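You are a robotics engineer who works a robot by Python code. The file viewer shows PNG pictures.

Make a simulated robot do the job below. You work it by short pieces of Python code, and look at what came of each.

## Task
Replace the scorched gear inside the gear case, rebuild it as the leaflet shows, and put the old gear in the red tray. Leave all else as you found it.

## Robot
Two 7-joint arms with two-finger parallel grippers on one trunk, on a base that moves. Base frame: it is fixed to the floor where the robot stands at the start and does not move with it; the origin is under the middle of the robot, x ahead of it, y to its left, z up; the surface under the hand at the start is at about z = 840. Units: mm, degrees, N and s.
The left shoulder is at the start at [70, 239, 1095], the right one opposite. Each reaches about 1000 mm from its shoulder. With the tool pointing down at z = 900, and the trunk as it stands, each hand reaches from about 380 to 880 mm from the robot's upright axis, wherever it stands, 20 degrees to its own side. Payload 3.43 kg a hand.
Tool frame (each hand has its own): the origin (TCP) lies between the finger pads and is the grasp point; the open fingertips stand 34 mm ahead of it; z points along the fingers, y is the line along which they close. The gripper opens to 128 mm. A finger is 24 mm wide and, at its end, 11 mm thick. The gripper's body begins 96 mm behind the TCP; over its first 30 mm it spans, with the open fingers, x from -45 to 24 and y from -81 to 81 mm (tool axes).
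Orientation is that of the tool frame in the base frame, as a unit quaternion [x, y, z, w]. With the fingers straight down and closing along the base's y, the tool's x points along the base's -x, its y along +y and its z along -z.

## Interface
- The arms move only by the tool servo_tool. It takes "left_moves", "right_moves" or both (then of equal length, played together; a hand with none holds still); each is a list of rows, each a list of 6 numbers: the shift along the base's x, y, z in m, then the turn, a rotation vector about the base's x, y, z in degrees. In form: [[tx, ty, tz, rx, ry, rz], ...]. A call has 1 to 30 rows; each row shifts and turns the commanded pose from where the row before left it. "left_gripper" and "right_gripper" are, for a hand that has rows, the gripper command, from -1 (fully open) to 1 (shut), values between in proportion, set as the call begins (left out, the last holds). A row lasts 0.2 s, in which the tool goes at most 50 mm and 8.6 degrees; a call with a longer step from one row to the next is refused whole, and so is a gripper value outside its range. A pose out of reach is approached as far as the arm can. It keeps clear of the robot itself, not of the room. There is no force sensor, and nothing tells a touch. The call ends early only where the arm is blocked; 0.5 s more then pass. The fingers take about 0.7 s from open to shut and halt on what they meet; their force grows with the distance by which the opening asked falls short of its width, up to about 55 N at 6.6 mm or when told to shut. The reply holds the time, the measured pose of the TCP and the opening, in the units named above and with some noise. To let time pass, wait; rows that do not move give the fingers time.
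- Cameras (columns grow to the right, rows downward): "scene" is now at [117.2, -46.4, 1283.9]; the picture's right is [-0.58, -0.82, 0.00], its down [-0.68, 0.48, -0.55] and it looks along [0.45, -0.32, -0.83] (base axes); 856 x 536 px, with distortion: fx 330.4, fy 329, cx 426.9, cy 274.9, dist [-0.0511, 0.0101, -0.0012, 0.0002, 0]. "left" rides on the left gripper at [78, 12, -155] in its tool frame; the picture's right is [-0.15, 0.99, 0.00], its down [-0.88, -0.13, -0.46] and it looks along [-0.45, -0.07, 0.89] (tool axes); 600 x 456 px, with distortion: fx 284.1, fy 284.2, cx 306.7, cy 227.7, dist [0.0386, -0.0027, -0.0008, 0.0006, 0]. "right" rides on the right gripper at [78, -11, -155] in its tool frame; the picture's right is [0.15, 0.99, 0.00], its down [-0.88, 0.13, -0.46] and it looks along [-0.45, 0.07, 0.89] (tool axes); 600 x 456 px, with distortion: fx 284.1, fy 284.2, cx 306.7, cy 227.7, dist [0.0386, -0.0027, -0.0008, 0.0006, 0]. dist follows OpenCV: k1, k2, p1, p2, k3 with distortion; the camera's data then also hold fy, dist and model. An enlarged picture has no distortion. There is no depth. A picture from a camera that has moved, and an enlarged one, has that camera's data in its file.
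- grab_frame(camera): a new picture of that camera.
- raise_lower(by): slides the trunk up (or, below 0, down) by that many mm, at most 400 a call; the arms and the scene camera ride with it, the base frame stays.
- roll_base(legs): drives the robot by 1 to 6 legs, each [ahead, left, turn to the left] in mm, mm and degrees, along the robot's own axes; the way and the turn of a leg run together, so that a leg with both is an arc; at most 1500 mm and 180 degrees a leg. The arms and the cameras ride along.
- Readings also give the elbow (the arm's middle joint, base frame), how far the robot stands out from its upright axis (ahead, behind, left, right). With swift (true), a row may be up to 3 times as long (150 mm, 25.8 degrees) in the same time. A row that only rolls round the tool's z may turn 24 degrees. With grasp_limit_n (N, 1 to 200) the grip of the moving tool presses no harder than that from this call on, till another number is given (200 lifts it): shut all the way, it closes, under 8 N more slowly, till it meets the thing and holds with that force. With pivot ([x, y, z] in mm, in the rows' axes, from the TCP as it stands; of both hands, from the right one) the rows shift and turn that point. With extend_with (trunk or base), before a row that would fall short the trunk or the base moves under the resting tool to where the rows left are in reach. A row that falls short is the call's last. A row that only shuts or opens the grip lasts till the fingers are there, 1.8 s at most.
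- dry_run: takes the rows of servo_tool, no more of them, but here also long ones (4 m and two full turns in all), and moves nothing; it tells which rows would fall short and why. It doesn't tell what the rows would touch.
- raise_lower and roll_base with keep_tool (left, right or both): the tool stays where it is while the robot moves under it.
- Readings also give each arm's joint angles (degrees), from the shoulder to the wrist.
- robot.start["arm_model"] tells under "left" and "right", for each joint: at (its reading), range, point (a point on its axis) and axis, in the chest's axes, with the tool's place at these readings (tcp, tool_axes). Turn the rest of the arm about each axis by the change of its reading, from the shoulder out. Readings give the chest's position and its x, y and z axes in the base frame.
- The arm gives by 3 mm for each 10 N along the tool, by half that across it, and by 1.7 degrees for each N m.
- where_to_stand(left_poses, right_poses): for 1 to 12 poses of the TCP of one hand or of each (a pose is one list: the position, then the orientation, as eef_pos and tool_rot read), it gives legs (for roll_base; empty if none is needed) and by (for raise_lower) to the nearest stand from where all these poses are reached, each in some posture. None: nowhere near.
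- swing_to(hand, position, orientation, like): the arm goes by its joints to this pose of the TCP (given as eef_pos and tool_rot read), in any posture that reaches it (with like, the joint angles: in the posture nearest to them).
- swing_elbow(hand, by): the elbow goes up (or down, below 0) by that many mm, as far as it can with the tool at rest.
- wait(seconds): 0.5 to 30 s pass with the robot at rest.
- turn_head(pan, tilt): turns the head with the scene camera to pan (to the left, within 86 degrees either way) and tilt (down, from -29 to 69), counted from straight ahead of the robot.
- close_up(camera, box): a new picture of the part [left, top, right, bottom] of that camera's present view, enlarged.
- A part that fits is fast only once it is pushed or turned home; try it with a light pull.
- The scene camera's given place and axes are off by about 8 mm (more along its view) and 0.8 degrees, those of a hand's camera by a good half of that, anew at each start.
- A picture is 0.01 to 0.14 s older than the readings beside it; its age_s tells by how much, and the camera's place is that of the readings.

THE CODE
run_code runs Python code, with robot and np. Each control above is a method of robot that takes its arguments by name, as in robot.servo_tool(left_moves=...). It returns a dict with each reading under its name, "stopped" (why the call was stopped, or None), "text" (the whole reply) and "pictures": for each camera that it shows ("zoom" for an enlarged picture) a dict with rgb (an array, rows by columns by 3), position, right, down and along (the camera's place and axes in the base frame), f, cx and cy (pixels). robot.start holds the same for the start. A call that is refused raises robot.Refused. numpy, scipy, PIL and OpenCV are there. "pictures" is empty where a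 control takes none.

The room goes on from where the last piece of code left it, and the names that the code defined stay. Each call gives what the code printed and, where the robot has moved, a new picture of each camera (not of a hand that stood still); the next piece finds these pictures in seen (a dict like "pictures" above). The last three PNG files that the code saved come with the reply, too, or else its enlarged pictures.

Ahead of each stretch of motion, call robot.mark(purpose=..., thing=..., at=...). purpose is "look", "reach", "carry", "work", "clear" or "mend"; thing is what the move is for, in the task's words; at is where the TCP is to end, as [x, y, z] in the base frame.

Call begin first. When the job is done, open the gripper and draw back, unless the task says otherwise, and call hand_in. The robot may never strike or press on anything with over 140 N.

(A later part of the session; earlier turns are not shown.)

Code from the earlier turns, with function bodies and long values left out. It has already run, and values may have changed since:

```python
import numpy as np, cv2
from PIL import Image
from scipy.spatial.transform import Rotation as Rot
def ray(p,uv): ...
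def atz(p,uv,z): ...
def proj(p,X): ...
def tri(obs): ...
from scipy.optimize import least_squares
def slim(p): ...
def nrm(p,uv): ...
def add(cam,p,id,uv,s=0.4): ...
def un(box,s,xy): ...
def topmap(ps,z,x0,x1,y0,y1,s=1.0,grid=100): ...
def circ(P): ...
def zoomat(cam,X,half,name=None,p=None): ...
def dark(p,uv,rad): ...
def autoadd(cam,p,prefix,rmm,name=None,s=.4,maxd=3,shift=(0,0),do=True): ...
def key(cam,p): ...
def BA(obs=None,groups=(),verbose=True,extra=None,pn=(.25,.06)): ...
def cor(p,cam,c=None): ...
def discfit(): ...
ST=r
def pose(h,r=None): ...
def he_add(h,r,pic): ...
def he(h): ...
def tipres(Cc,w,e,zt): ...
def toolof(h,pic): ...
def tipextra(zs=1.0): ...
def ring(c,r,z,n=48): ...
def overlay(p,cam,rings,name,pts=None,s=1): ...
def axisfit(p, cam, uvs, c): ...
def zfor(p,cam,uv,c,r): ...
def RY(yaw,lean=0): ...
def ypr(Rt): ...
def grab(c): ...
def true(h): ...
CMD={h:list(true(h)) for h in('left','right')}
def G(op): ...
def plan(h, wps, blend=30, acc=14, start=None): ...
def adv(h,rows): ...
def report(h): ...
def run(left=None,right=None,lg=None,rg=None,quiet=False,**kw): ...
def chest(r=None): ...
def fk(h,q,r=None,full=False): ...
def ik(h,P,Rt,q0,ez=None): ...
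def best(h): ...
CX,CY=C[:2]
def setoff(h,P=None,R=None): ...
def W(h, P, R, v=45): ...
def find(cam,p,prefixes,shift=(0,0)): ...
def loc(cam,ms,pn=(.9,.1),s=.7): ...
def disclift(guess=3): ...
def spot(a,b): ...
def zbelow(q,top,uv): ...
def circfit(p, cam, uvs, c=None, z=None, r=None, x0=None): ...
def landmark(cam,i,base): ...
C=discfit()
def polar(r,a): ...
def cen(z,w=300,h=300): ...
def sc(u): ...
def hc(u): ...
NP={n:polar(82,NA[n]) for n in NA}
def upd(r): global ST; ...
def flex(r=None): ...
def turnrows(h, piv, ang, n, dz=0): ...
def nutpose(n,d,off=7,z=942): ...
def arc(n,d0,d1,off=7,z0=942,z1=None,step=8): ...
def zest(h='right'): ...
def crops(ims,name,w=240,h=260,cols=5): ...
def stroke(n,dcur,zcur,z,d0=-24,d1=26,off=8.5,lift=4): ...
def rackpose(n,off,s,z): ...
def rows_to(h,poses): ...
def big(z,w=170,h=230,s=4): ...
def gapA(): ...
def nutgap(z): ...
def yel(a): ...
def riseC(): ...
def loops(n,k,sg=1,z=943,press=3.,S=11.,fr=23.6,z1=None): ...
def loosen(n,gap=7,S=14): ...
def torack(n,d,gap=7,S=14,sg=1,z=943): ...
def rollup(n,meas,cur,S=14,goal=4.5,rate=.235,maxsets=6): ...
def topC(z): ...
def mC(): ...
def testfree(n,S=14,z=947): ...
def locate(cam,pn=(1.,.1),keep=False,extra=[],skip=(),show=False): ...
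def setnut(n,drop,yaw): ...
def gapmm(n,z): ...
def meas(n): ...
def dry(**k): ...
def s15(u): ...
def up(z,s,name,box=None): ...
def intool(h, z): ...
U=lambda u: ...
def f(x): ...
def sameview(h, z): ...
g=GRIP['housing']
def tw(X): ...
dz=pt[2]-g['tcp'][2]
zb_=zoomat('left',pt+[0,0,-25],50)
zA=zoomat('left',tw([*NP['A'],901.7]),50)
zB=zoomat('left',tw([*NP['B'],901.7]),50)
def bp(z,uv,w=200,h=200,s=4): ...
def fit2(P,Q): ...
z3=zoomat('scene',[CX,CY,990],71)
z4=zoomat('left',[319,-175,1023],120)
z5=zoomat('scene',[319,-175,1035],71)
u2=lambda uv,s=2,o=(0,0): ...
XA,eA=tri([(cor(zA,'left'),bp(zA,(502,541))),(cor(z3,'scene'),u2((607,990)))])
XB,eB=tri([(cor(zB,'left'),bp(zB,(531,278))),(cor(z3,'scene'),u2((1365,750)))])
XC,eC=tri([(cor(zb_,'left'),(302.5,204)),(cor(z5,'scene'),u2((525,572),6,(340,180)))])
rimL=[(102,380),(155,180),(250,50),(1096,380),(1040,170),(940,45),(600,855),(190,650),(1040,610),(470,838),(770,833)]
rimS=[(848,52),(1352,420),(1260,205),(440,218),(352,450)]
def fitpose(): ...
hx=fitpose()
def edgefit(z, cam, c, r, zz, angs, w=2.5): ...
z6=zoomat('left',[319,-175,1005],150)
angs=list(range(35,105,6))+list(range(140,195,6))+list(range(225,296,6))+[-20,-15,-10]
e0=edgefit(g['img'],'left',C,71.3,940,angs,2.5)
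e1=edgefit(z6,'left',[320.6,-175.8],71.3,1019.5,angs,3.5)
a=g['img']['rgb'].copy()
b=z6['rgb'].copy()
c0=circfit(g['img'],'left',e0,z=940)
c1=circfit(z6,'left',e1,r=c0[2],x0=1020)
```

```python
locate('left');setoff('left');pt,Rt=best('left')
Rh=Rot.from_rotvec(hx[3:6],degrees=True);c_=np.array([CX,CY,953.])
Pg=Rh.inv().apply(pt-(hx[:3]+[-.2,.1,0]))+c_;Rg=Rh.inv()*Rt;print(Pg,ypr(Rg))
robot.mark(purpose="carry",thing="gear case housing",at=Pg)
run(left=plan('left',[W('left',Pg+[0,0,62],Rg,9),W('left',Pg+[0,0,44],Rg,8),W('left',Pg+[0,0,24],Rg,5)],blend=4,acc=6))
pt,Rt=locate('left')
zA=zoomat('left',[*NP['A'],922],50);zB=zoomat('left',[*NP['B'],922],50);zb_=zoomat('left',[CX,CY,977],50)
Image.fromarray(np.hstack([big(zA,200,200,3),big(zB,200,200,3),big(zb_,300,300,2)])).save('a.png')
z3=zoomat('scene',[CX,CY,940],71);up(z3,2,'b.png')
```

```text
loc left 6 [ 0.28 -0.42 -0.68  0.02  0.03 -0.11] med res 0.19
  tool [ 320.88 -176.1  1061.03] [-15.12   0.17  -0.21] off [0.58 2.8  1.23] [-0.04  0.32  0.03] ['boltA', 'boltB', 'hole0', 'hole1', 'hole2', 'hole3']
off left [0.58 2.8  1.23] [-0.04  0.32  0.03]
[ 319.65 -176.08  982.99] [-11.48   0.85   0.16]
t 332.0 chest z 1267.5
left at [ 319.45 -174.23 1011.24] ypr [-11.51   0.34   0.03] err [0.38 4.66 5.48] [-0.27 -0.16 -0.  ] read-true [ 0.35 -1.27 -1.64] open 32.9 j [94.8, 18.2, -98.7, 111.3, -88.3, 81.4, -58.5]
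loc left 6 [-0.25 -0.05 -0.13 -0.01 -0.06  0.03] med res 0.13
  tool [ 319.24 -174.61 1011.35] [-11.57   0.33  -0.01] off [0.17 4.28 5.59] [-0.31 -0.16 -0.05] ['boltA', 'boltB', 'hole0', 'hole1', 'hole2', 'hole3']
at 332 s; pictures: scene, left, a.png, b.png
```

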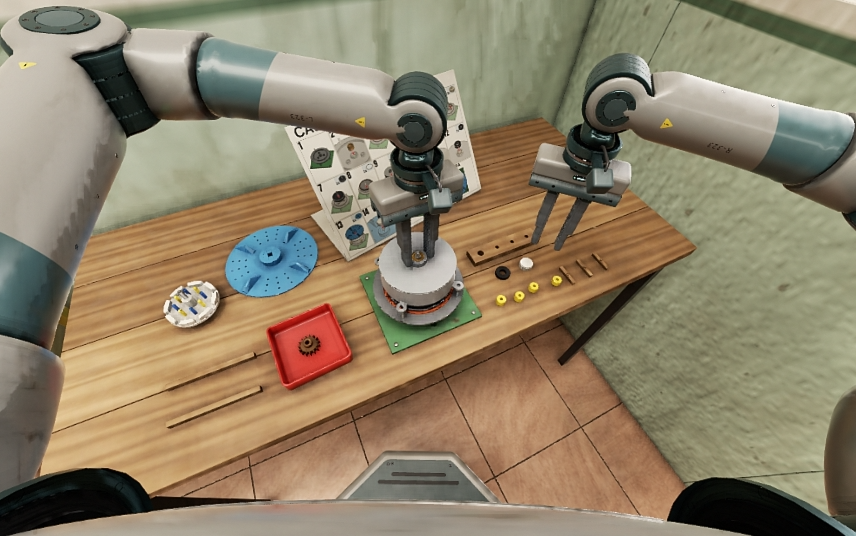

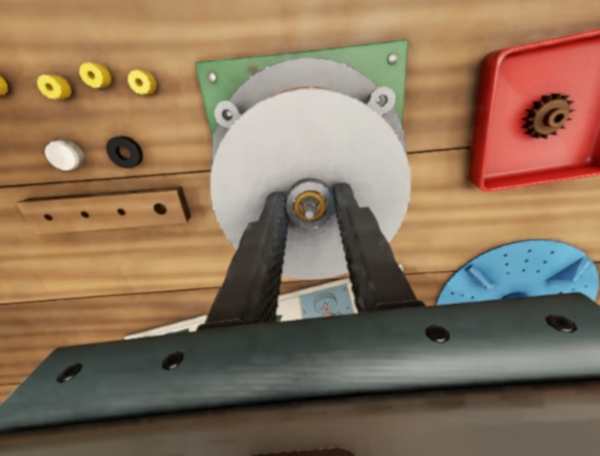

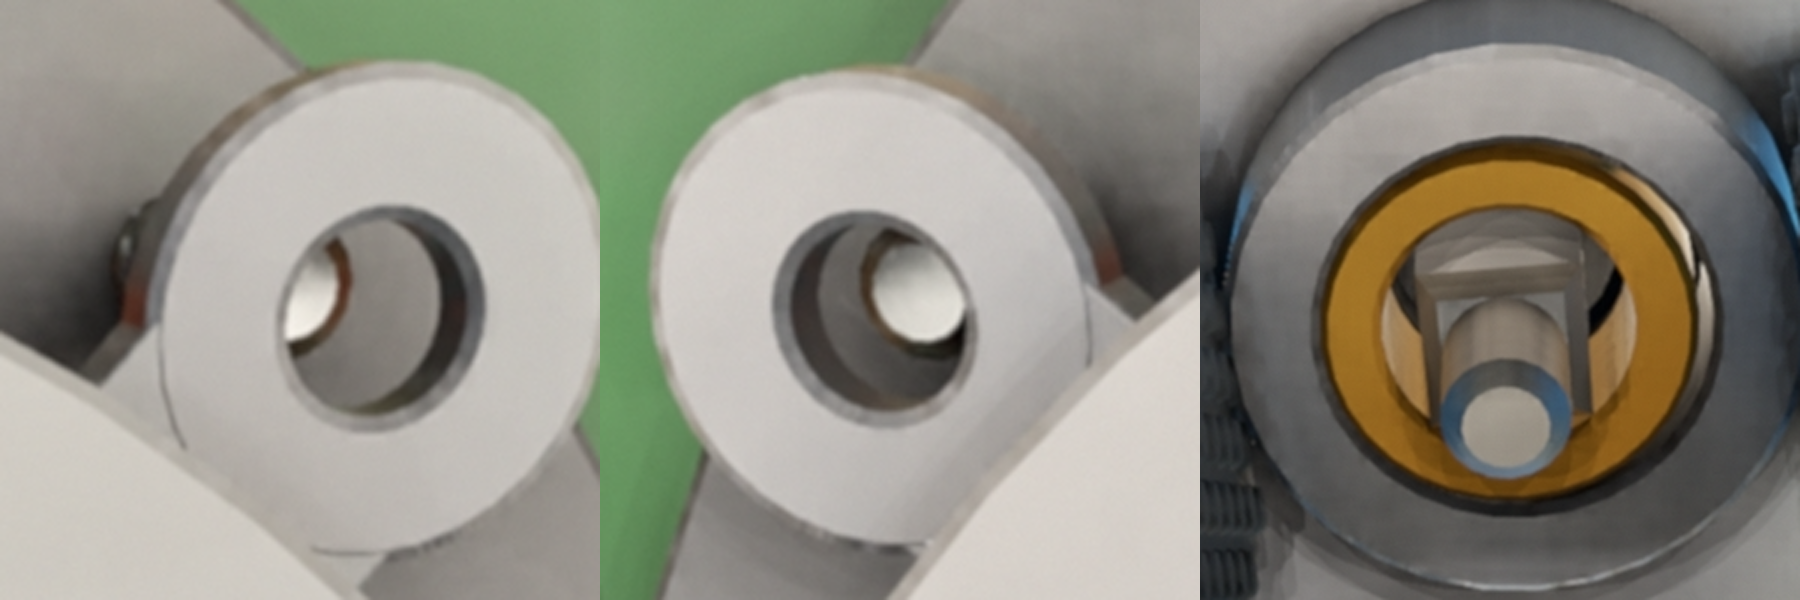

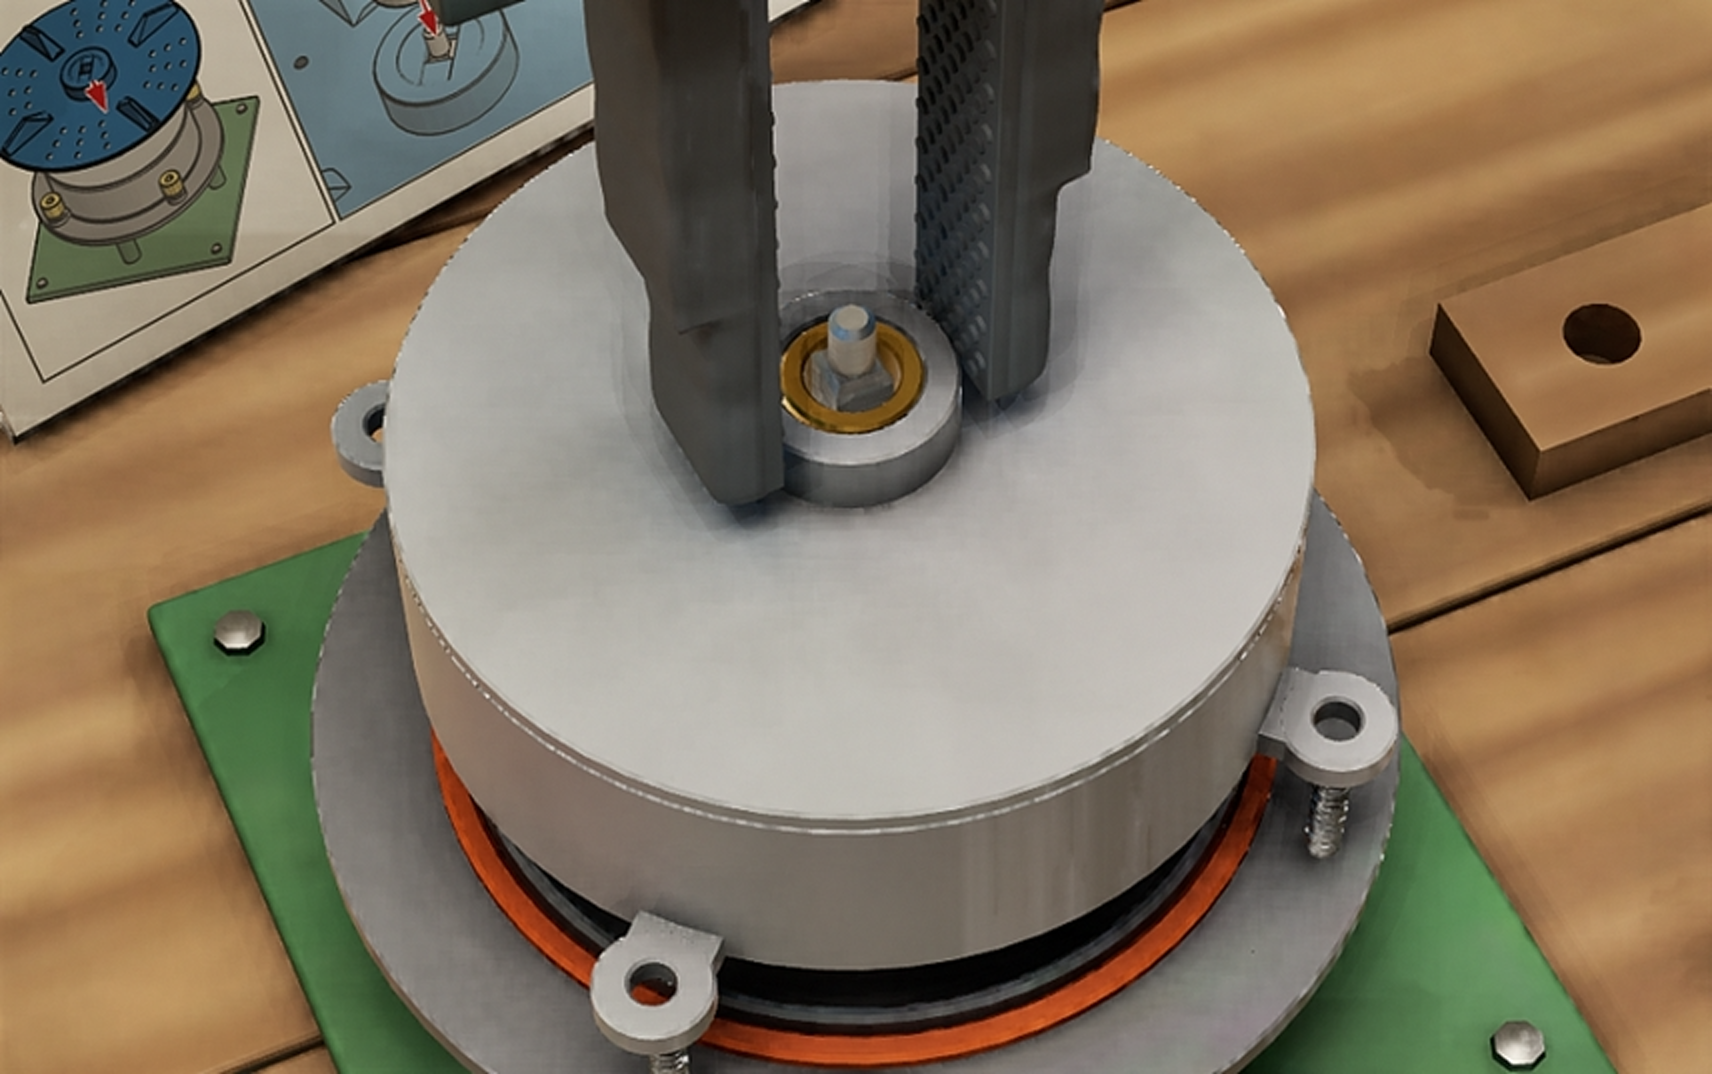

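```python
locate('scene')
z3=zoomat('scene',[CX,CY,940],71)
qa,qb,qc,q3=cor(zA,'left'),cor(zB,'left'),cor(zb_,'left'),cor(z3,'scene')
XA,eA=tri([(qa,bp(zA,(381,318),200,200,3)),(q3,u2((652,982)))])
XB,eB=tri([(qb,bp(zB,(276,318),200,200,3)),(q3,u2((1337,720)))])
XC,eC=tri([(qc,bp(zb_,(316,322),300,300,2)),(q3,u2((851,376)))])
XT,eT=tri([(qc,bp(zb_,(305,426),300,300,2)),(q3,u2((850,317)))])
print(XA,eA,XB,eB,XC,eC,XT,eT,sep='\n')
print('studs',atz(qa,bp(zA,(290,290),200,200,3),918.4),atz(qb,bp(zB,(321,287),200,200,3),918.4),NP['A'],NP['B'])
print('tip',atz(qc,bp(zb_,(305,426),300,300,2),993.9),'bush',atz(qc,bp(zb_,(308,325),300,300,2),XC[2]),'bore',atz(qc,bp(zb_,(316,322),300,300,2),XC[2]))
print(ST['left_eef_pos'],CMD['left'][0],ST['chest position'])
r=robot.grab_frame(camera='left');print({k:v for k,v in r.items() if k not in('pictures','text')})
```

```text
loc scene 7 [ 0.06  0.17 -0.08 -0.03  0.02  0.  ] med res 0.22
[ 279.04 -103.74  932.08]
[np.float64(0.23821484981263177), np.float64(0.2382148498125944)]
[ 248.6  -215.04  932.43]
[np.float64(0.11032704793856099), np.float64(0.11032704793851761)]
[ 318.99 -174.48  982.21]
[np.float64(0.15348691806807865), np.float64(0.15348691806801887)]
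[ 319.88 -175.37  994.48]
[np.float64(0.38482707845540504), np.float64(0.38482707845549896)]
studs [ 278.23 -104.47  918.4 ] [ 248.08 -216.62  918.4 ] [ 278.29 -104.74] [ 248.18 -216.73]
tip [ 319.76 -175.63  993.9 ] bush [ 318.87 -175.05  982.21] bore [ 318.85 -174.56  982.21]
[319.8, -175.5, 1009.6] [ 319.07 -178.89 1005.76] [-66.7, 143.6, 1267.5]
{'stopped': None, 'taken': ''}
at 332 s; pictures: 1397_zoom.png, 1398_zoom.png, 1400_zoom.png
```

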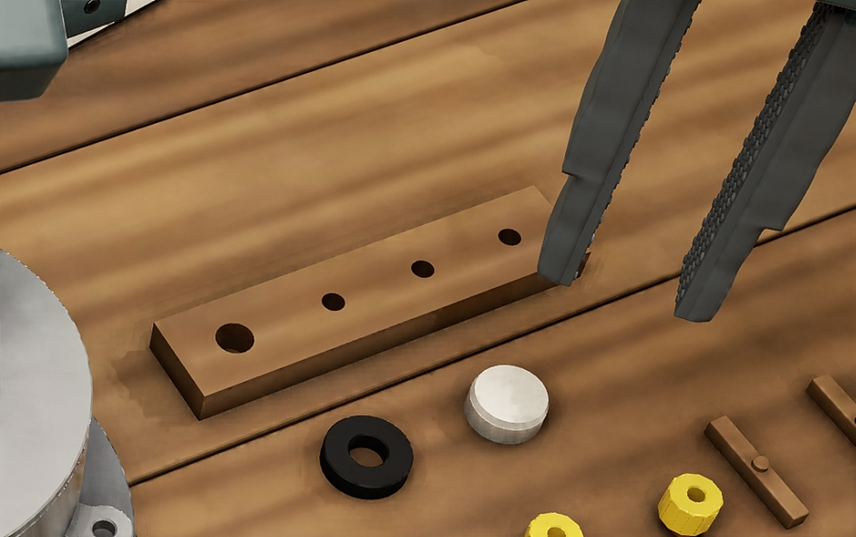

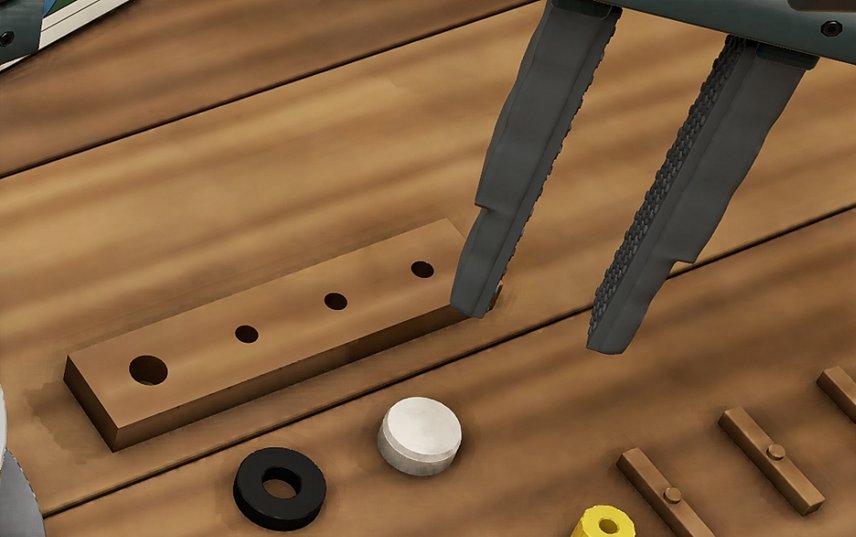

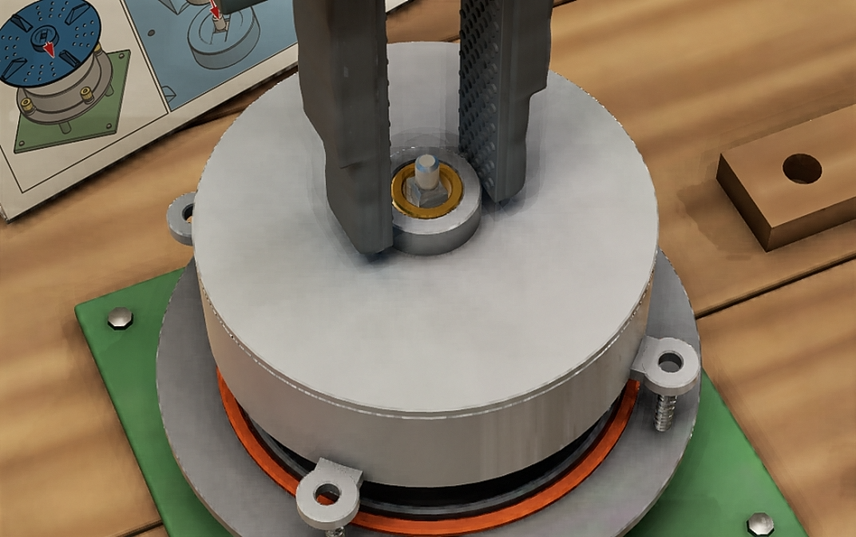

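```python
p0=CMD['left'][0].copy()
robot.mark(purpose="mend",thing="gear case housing",at=[319.7,-175.9,1011.8])
run(left=plan('left',[(p0+[0,0,3.5],None,3),(p0+[.3,-.7,4.8],None,2)],blend=1,acc=6))
pt,Rt=locate('left')
def hshots(h):
    global zA,zB,zb_,z3
    zA=zoomat('left',[*NP['A'],901.7+h],50);zB=zoomat('left',[*NP['B'],901.7+h],50);zb_=zoomat('left',[CX,CY,953+h],50)
    Image.fromarray(np.hstack([big(zA,200,200,3),big(zB,200,200,3),big(zb_,300,300,2)])).save('a.png')
    z3=zoomat('scene',[CX,CY,940],71);up(z3,2,'b.png')
hshots(28)
```

```text
t 332.5 chest z 1266.0
left at [ 318.8  -174.35 1011.68] ypr [-11.57   0.57   0.23] err [-0.57  5.24  1.12] [-0.03  0.03 -0.06] read-true [ 1.2  -1.45 -1.98] open 32.9 j [94.8, 18.1, -98.6, 111.2, -88.0, 81.6, -58.7]
loc left 6 [-0.22  0.48  0.39 -0.05 -0.04 -0.01] med res 0.15
  tool [ 319.38 -174.92 1011.62] [-11.58   0.53   0.18] off [0.01 4.67 1.06] [-0.08 -0.   -0.07] ['boltA', 'boltB', 'hole0', 'hole1', 'hole2', 'hole3']
at 333 s; pictures: scene, a.png, b.png
```

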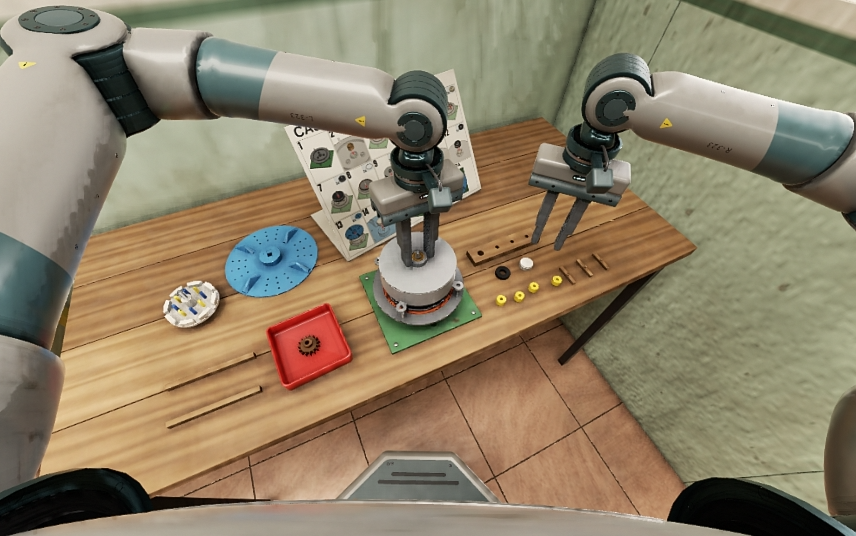

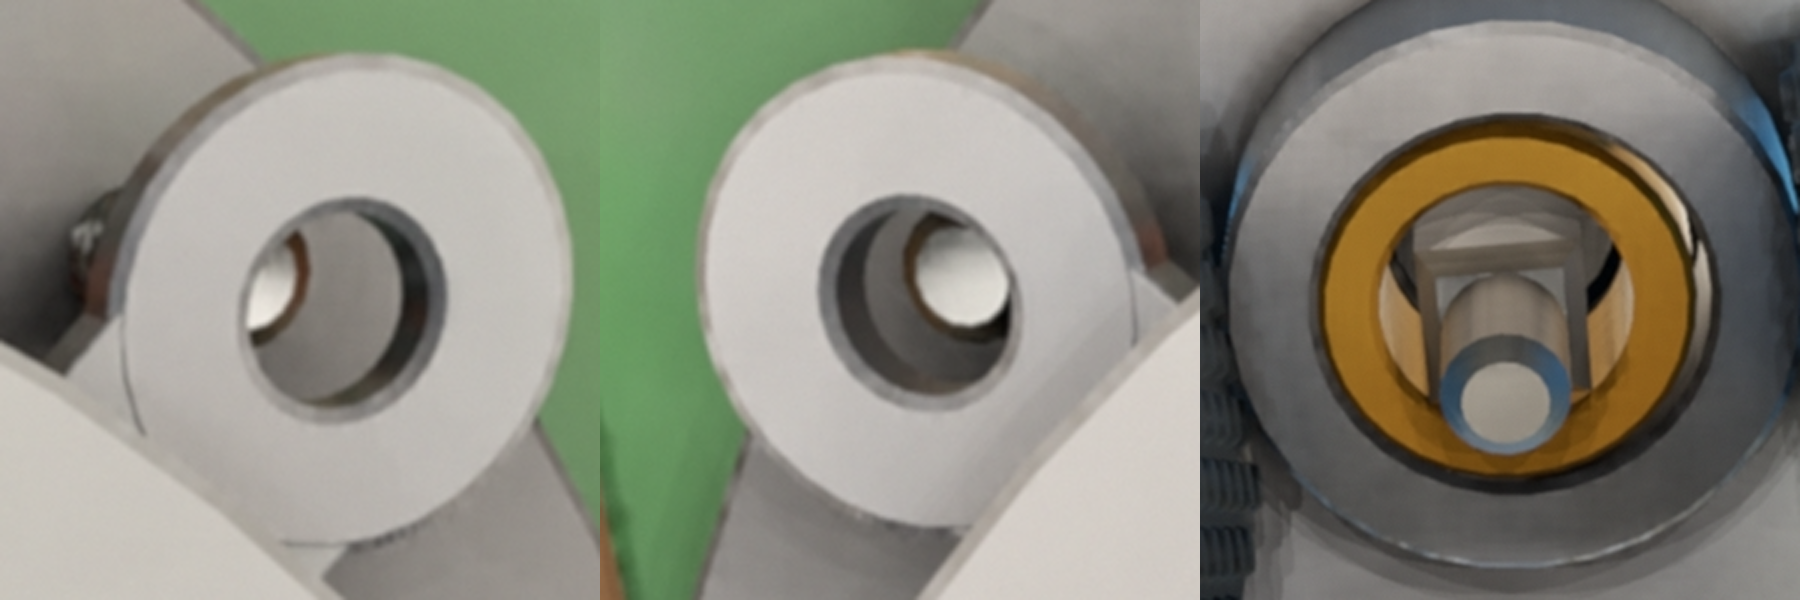

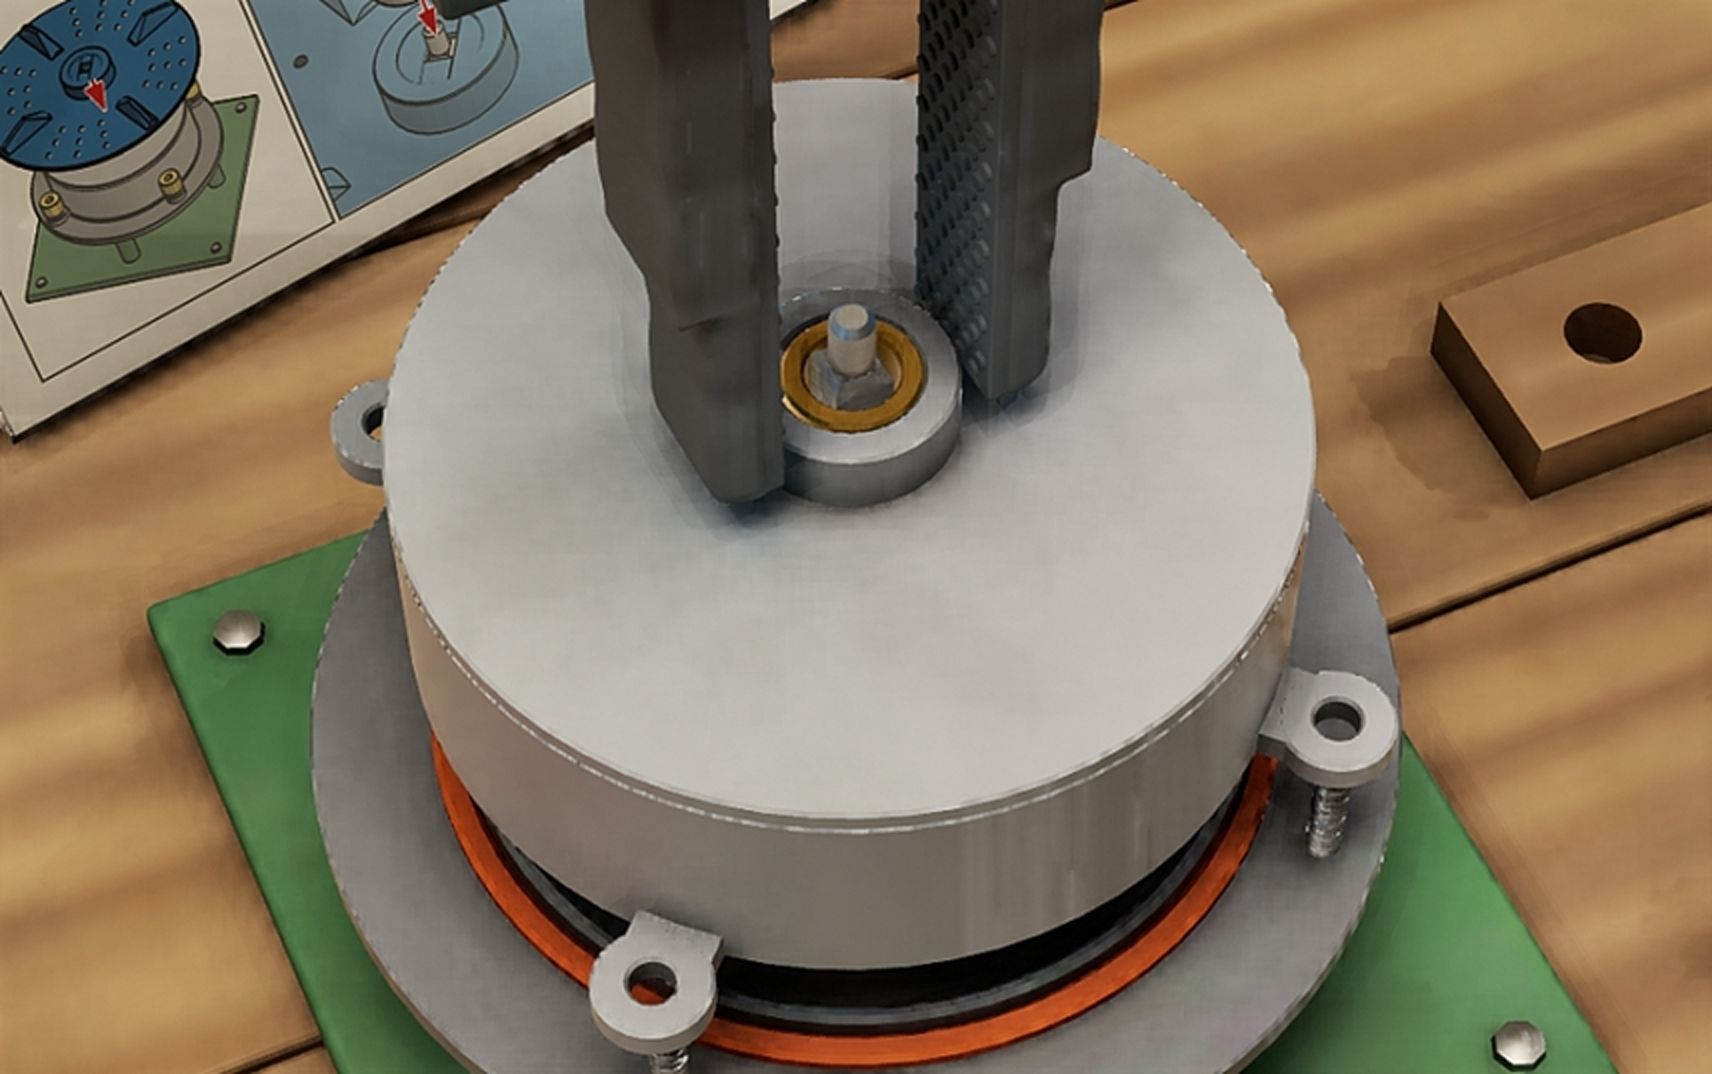

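```python
p0=CMD['left'][0].copy()
robot.mark(purpose="carry",thing="gear case housing",at=Pg)
run(left=plan('left',[(p0+[.4,-1.2,.4],None,1.2),(p0+[.4,-1.2,-5.5],None,2.5)],blend=.2,acc=6))
pt,Rt=locate('left');hshots(pt[2]-982.5)
```

```text
t 333.7 chest z 1266.1
left at [ 320.28 -177.26 1006.92] ypr [-11.56   0.6    0.33] err [0.51 3.53 1.87] [ 0.08  0.04 -0.06] read-true [-0.18  0.06 -1.42] open 32.9 j [94.4, 18.0, -98.9, 110.9, -88.4, 81.4, -58.8]
loc left 6 [ 0.32 -0.38 -0.2  -0.01 -0.03 -0.01] med res 0.25
  tool [ 319.97 -176.91 1006.95] [-11.57   0.6    0.29] off [0.2  3.88 1.89] [ 0.04  0.05 -0.06] ['boltA', 'boltB', 'hole0', 'hole1', 'hole2', 'hole3']
at 334 s; pictures: scene, left, a.png, b.png
```

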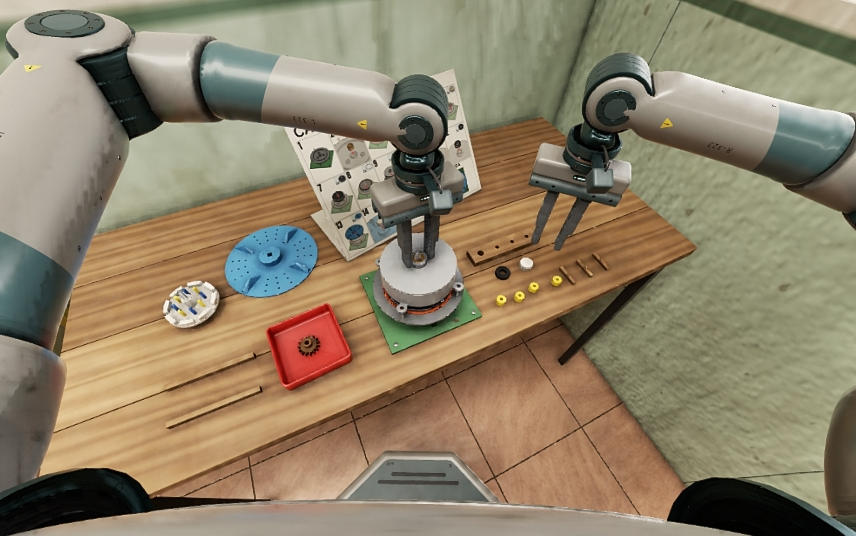

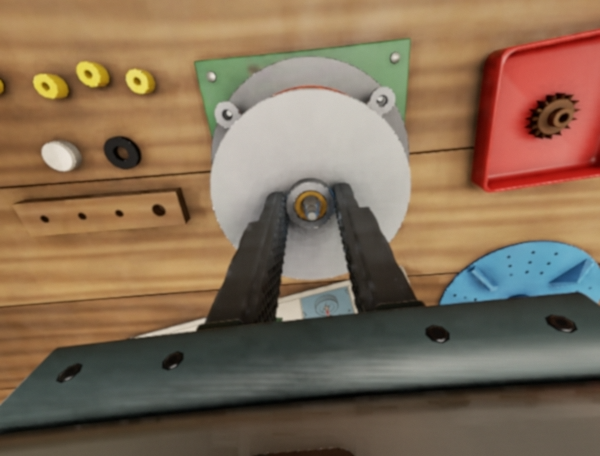

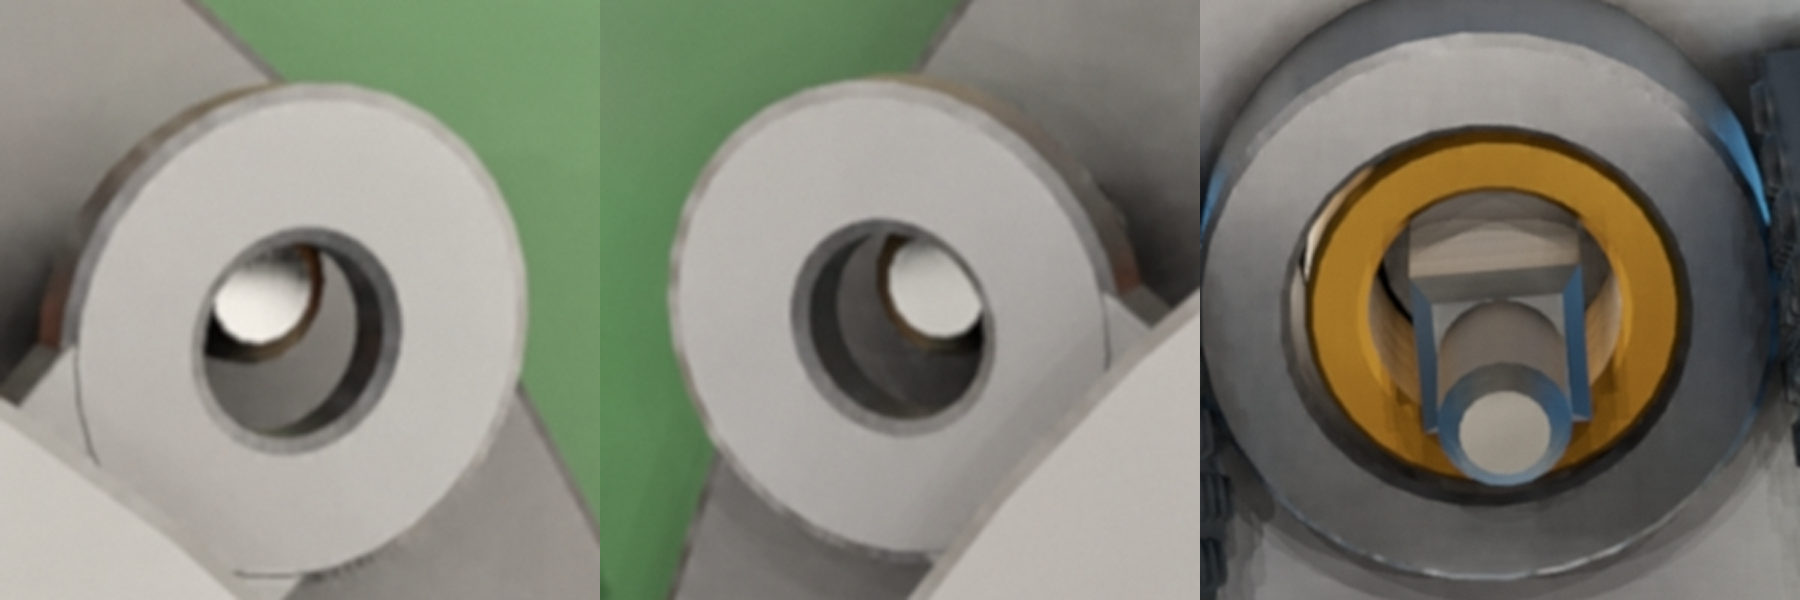

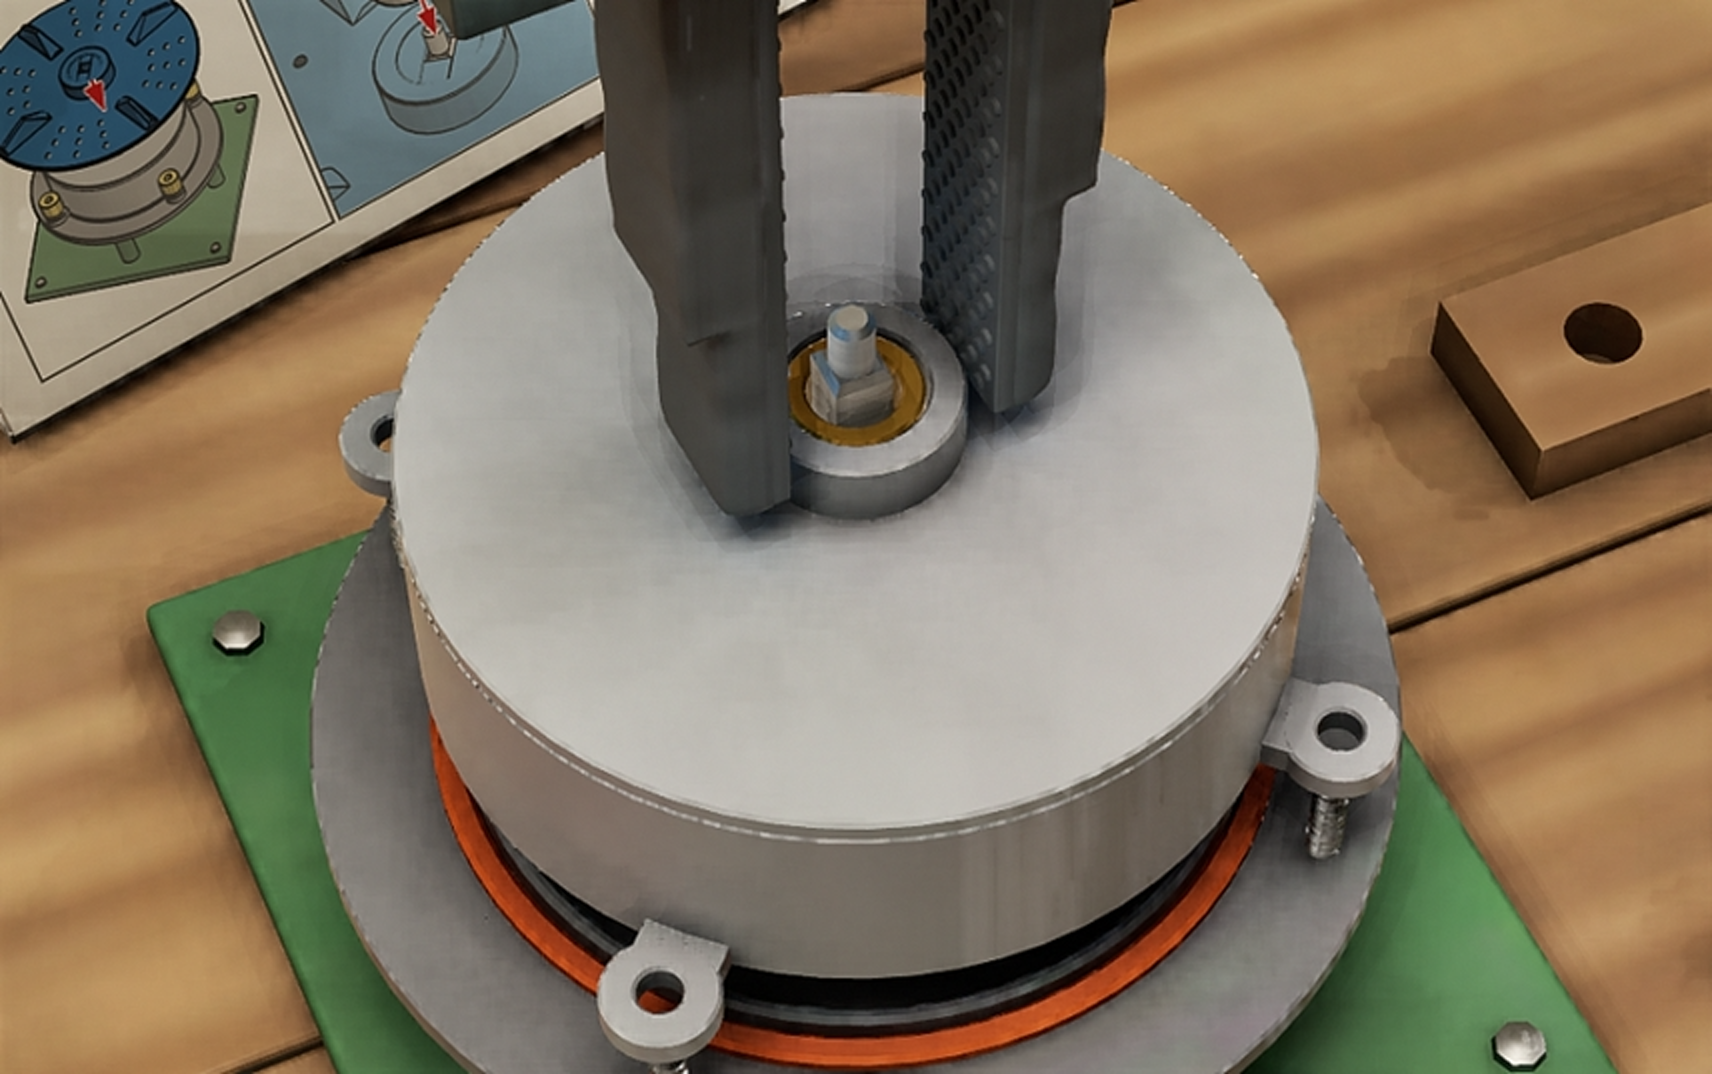

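```python
locate('scene');z3=zoomat('scene',[CX,CY,940],71,'c.png')
qa,qb,qc,q3=cor(zA,'left'),cor(zB,'left'),cor(zb_,'left'),cor(z3,'scene')
XA,eA=tri([(qa,bp(zA,(297,340),200,200,3)),(q3,u2((659,991)))])
XB,eB=tri([(qb,bp(zB,(293,327),200,200,3)),(q3,u2((1342,731)))])
XC,eC=tri([(qc,bp(zb_,(288,316),300,300,2)),(q3,u2((857,389)))])
print(XA,eA,XB,eB,XC,eC,sep='\n')
print('studs',atz(qa,bp(zA,(263,297),200,200,3),918.4),atz(qb,bp(zB,(337,289),200,200,3),918.4),NP['A'],NP['B'])
print('tip',atz(qc,bp(zb_,(305,432),300,300,2),993.9),'bush',atz(qc,bp(zb_,(296,312),300,300,2),XC[2]))
```

```text
loc scene 7 [ 0.05  0.18 -0.08 -0.03  0.02 -0.  ] med res 0.18
[ 279.79 -105.39  927.03]
[np.float64(0.18228098333761728), np.float64(0.1822809833376607)]
[ 249.19 -217.24  926.71]
[np.float64(0.10380014838444175), np.float64(0.1038001483845045)]
[ 320.68 -176.89  975.66]
[np.float64(0.03168147799848157), np.float64(0.03168147799835452)]
studs [ 278.64 -104.63  918.4 ] [ 248.38 -217.12  918.4 ] [ 278.29 -104.74] [ 248.18 -216.73]
tip [ 320.05 -176.02  993.9 ] bush [ 320.57 -176.39  975.66]
at 334 s; pictures: c.png
```

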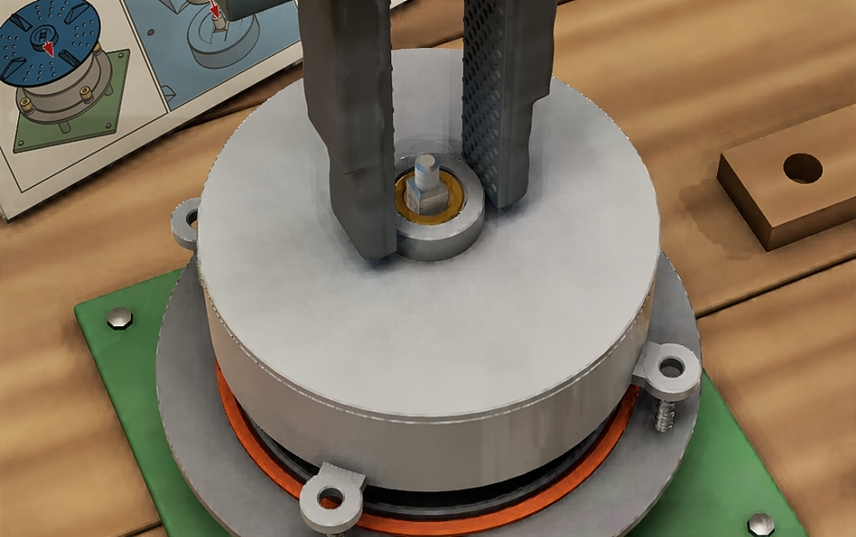

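```python
p0=CMD['left'][0].copy()
run(left=plan('left',[(p0+[-.8,.55,-.5],None,1.5),(p0+[-.8,.55,-9.5],None,3)],blend=.2,acc=6))
pt,Rt=locate('left');hshots(pt[2]-982.5)
```

```text
t 334.8 chest z 1266.1
left at [ 318.34 -176.12  997.83] ypr [-11.56   0.68   0.29] err [-0.63  4.12  2.27] [ 0.05  0.13 -0.05] read-true [ 0.56 -0.18 -2.13] open 32.9 j [93.6, 17.9, -99.4, 110.9, -89.4, 80.9, -58.5]
loc left 6 [ 0.35  0.62  0.54 -0.07 -0.01 -0.03] med res 0.21
  tool [ 319.38 -176.13  997.71] [-11.53   0.62   0.26] off [0.41 4.11 2.15] [ 0.01  0.07 -0.03] ['boltA', 'boltB', 'hole0', 'hole1', 'hole2', 'hole3']
at 335 s; pictures: scene, left, a.png, b.png
```

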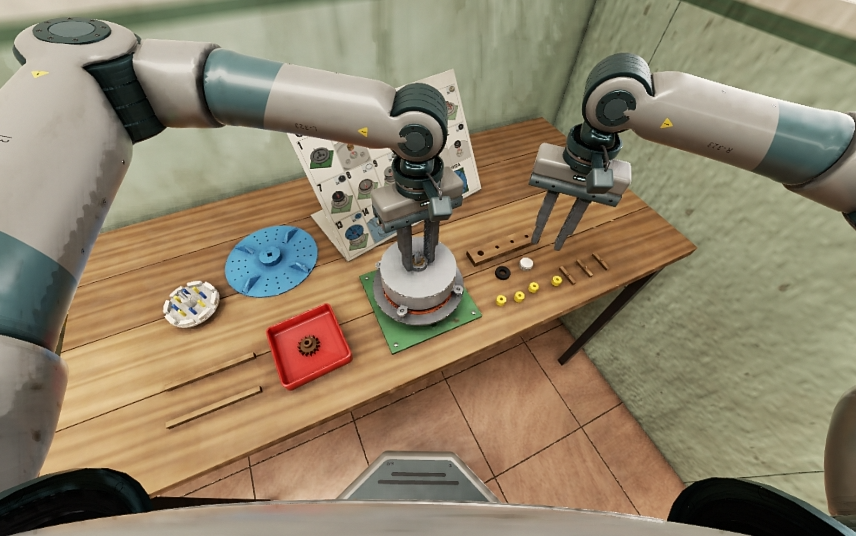

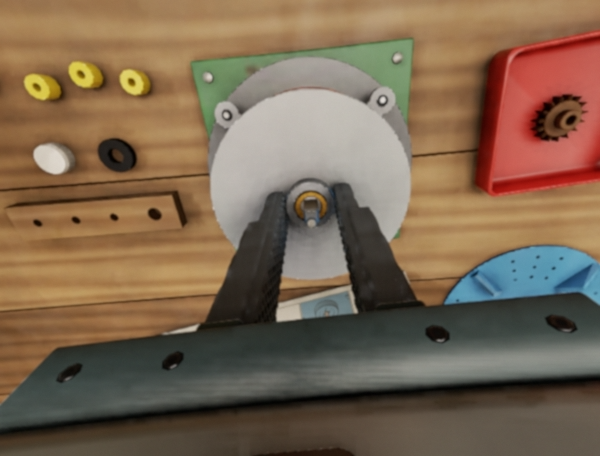

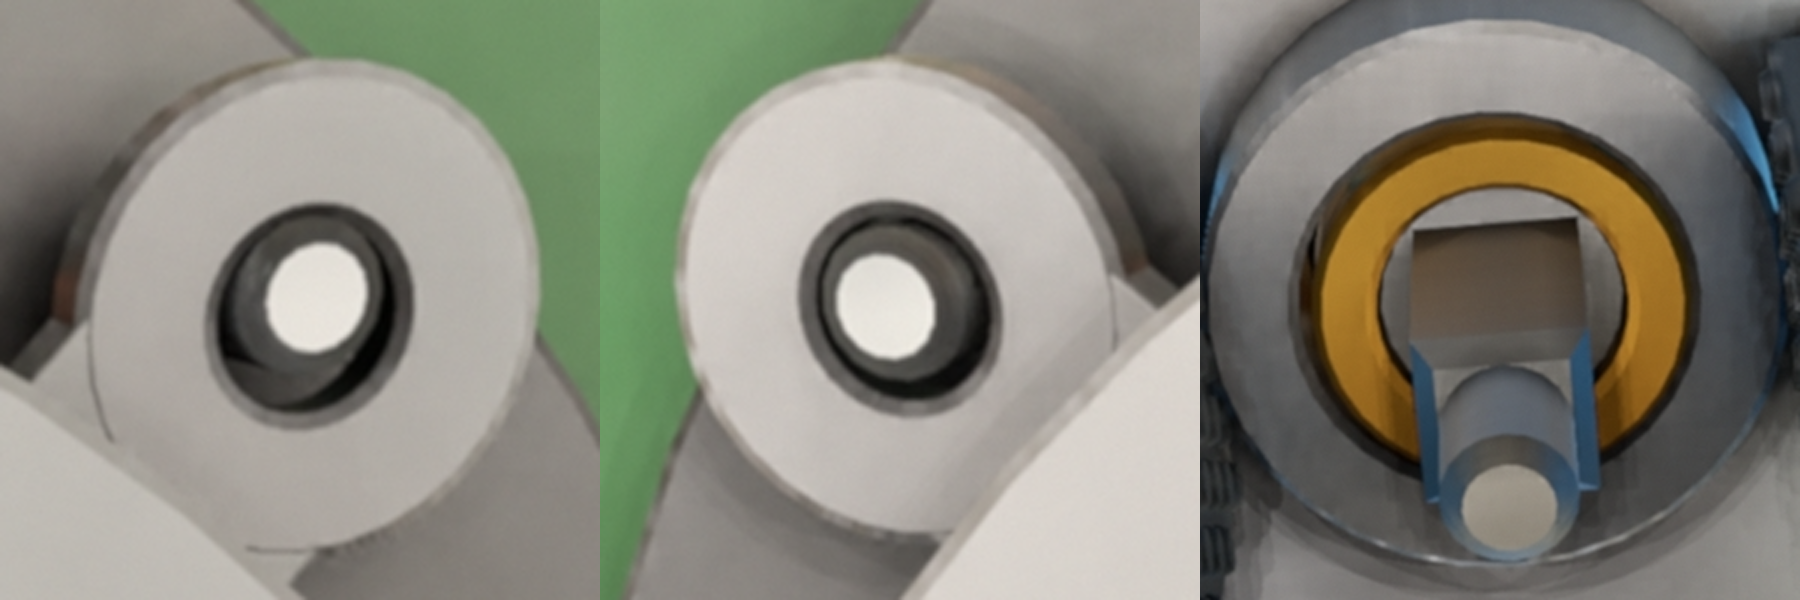

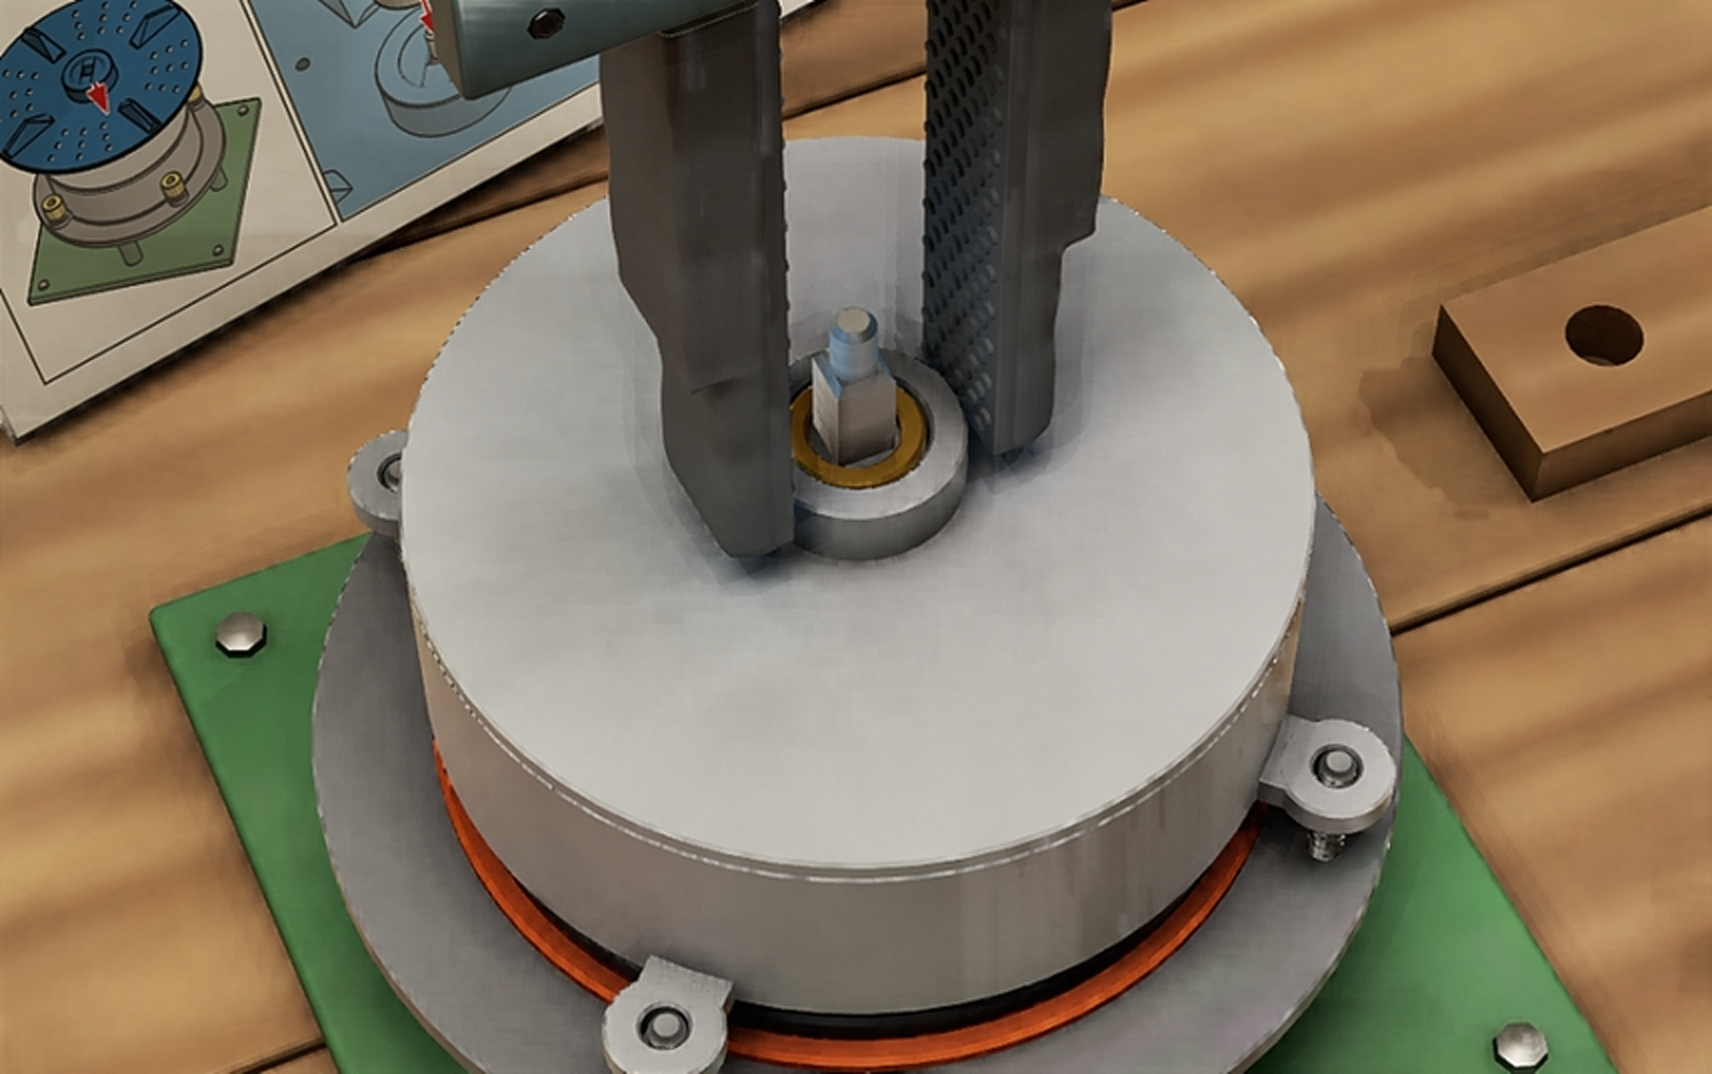

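```python
p0=CMD['left'][0].copy()
run(left=plan('left',[(p0+[-.3,.2,-10],None,5),(p0+[-.3,.2,-18],None,3)],blend=.2,acc=6))
pt,Rt=locate('left');locate('scene');hshots(0)
a=overlay(z3,'scene',[ring(C,71.5,940),ring(C,16.5,953),ring(NP['A'],3.9,901.7),ring(NP['B'],3.9,901.7),ring(C,71.5,896.2)],'b.png',s=2)
Image.fromarray(np.vstack([np.hstack([big(zA,200,200,3),big(zB,200,200,3)]),np.hstack([big(g['A'],200,200,3),big(g['B'],200,200,3)])])).save('c.png')
```

```text
t 336.0 chest z 1266.3
left at [ 318.14 -175.32  982.63] ypr [-11.64   0.47   0.22] err [-0.53  4.72  5.07] [-0.06 -0.07 -0.13] read-true [ 0.26 -0.48 -0.63] open 32.9 j [92.3, 17.8, -100.2, 110.8, -91.1, 80.2, -58.4]
loc left 6 [-0.1   0.78 -0.81 -0.07 -0.07 -0.07] med res 0.25
  tool [ 318.52 -175.78  983.79] [-11.61   0.41   0.12] off [-0.15  4.26  6.23] [-0.16 -0.1  -0.1 ] ['boltA', 'boltB', 'hole0', 'hole1', 'hole2', 'hole3']
loc scene 7 [ 0.09  0.17 -0.07 -0.03  0.02 -0.  ] med res 0.12
at 336 s; pictures: scene, left, a.png, b.png, c.png
```

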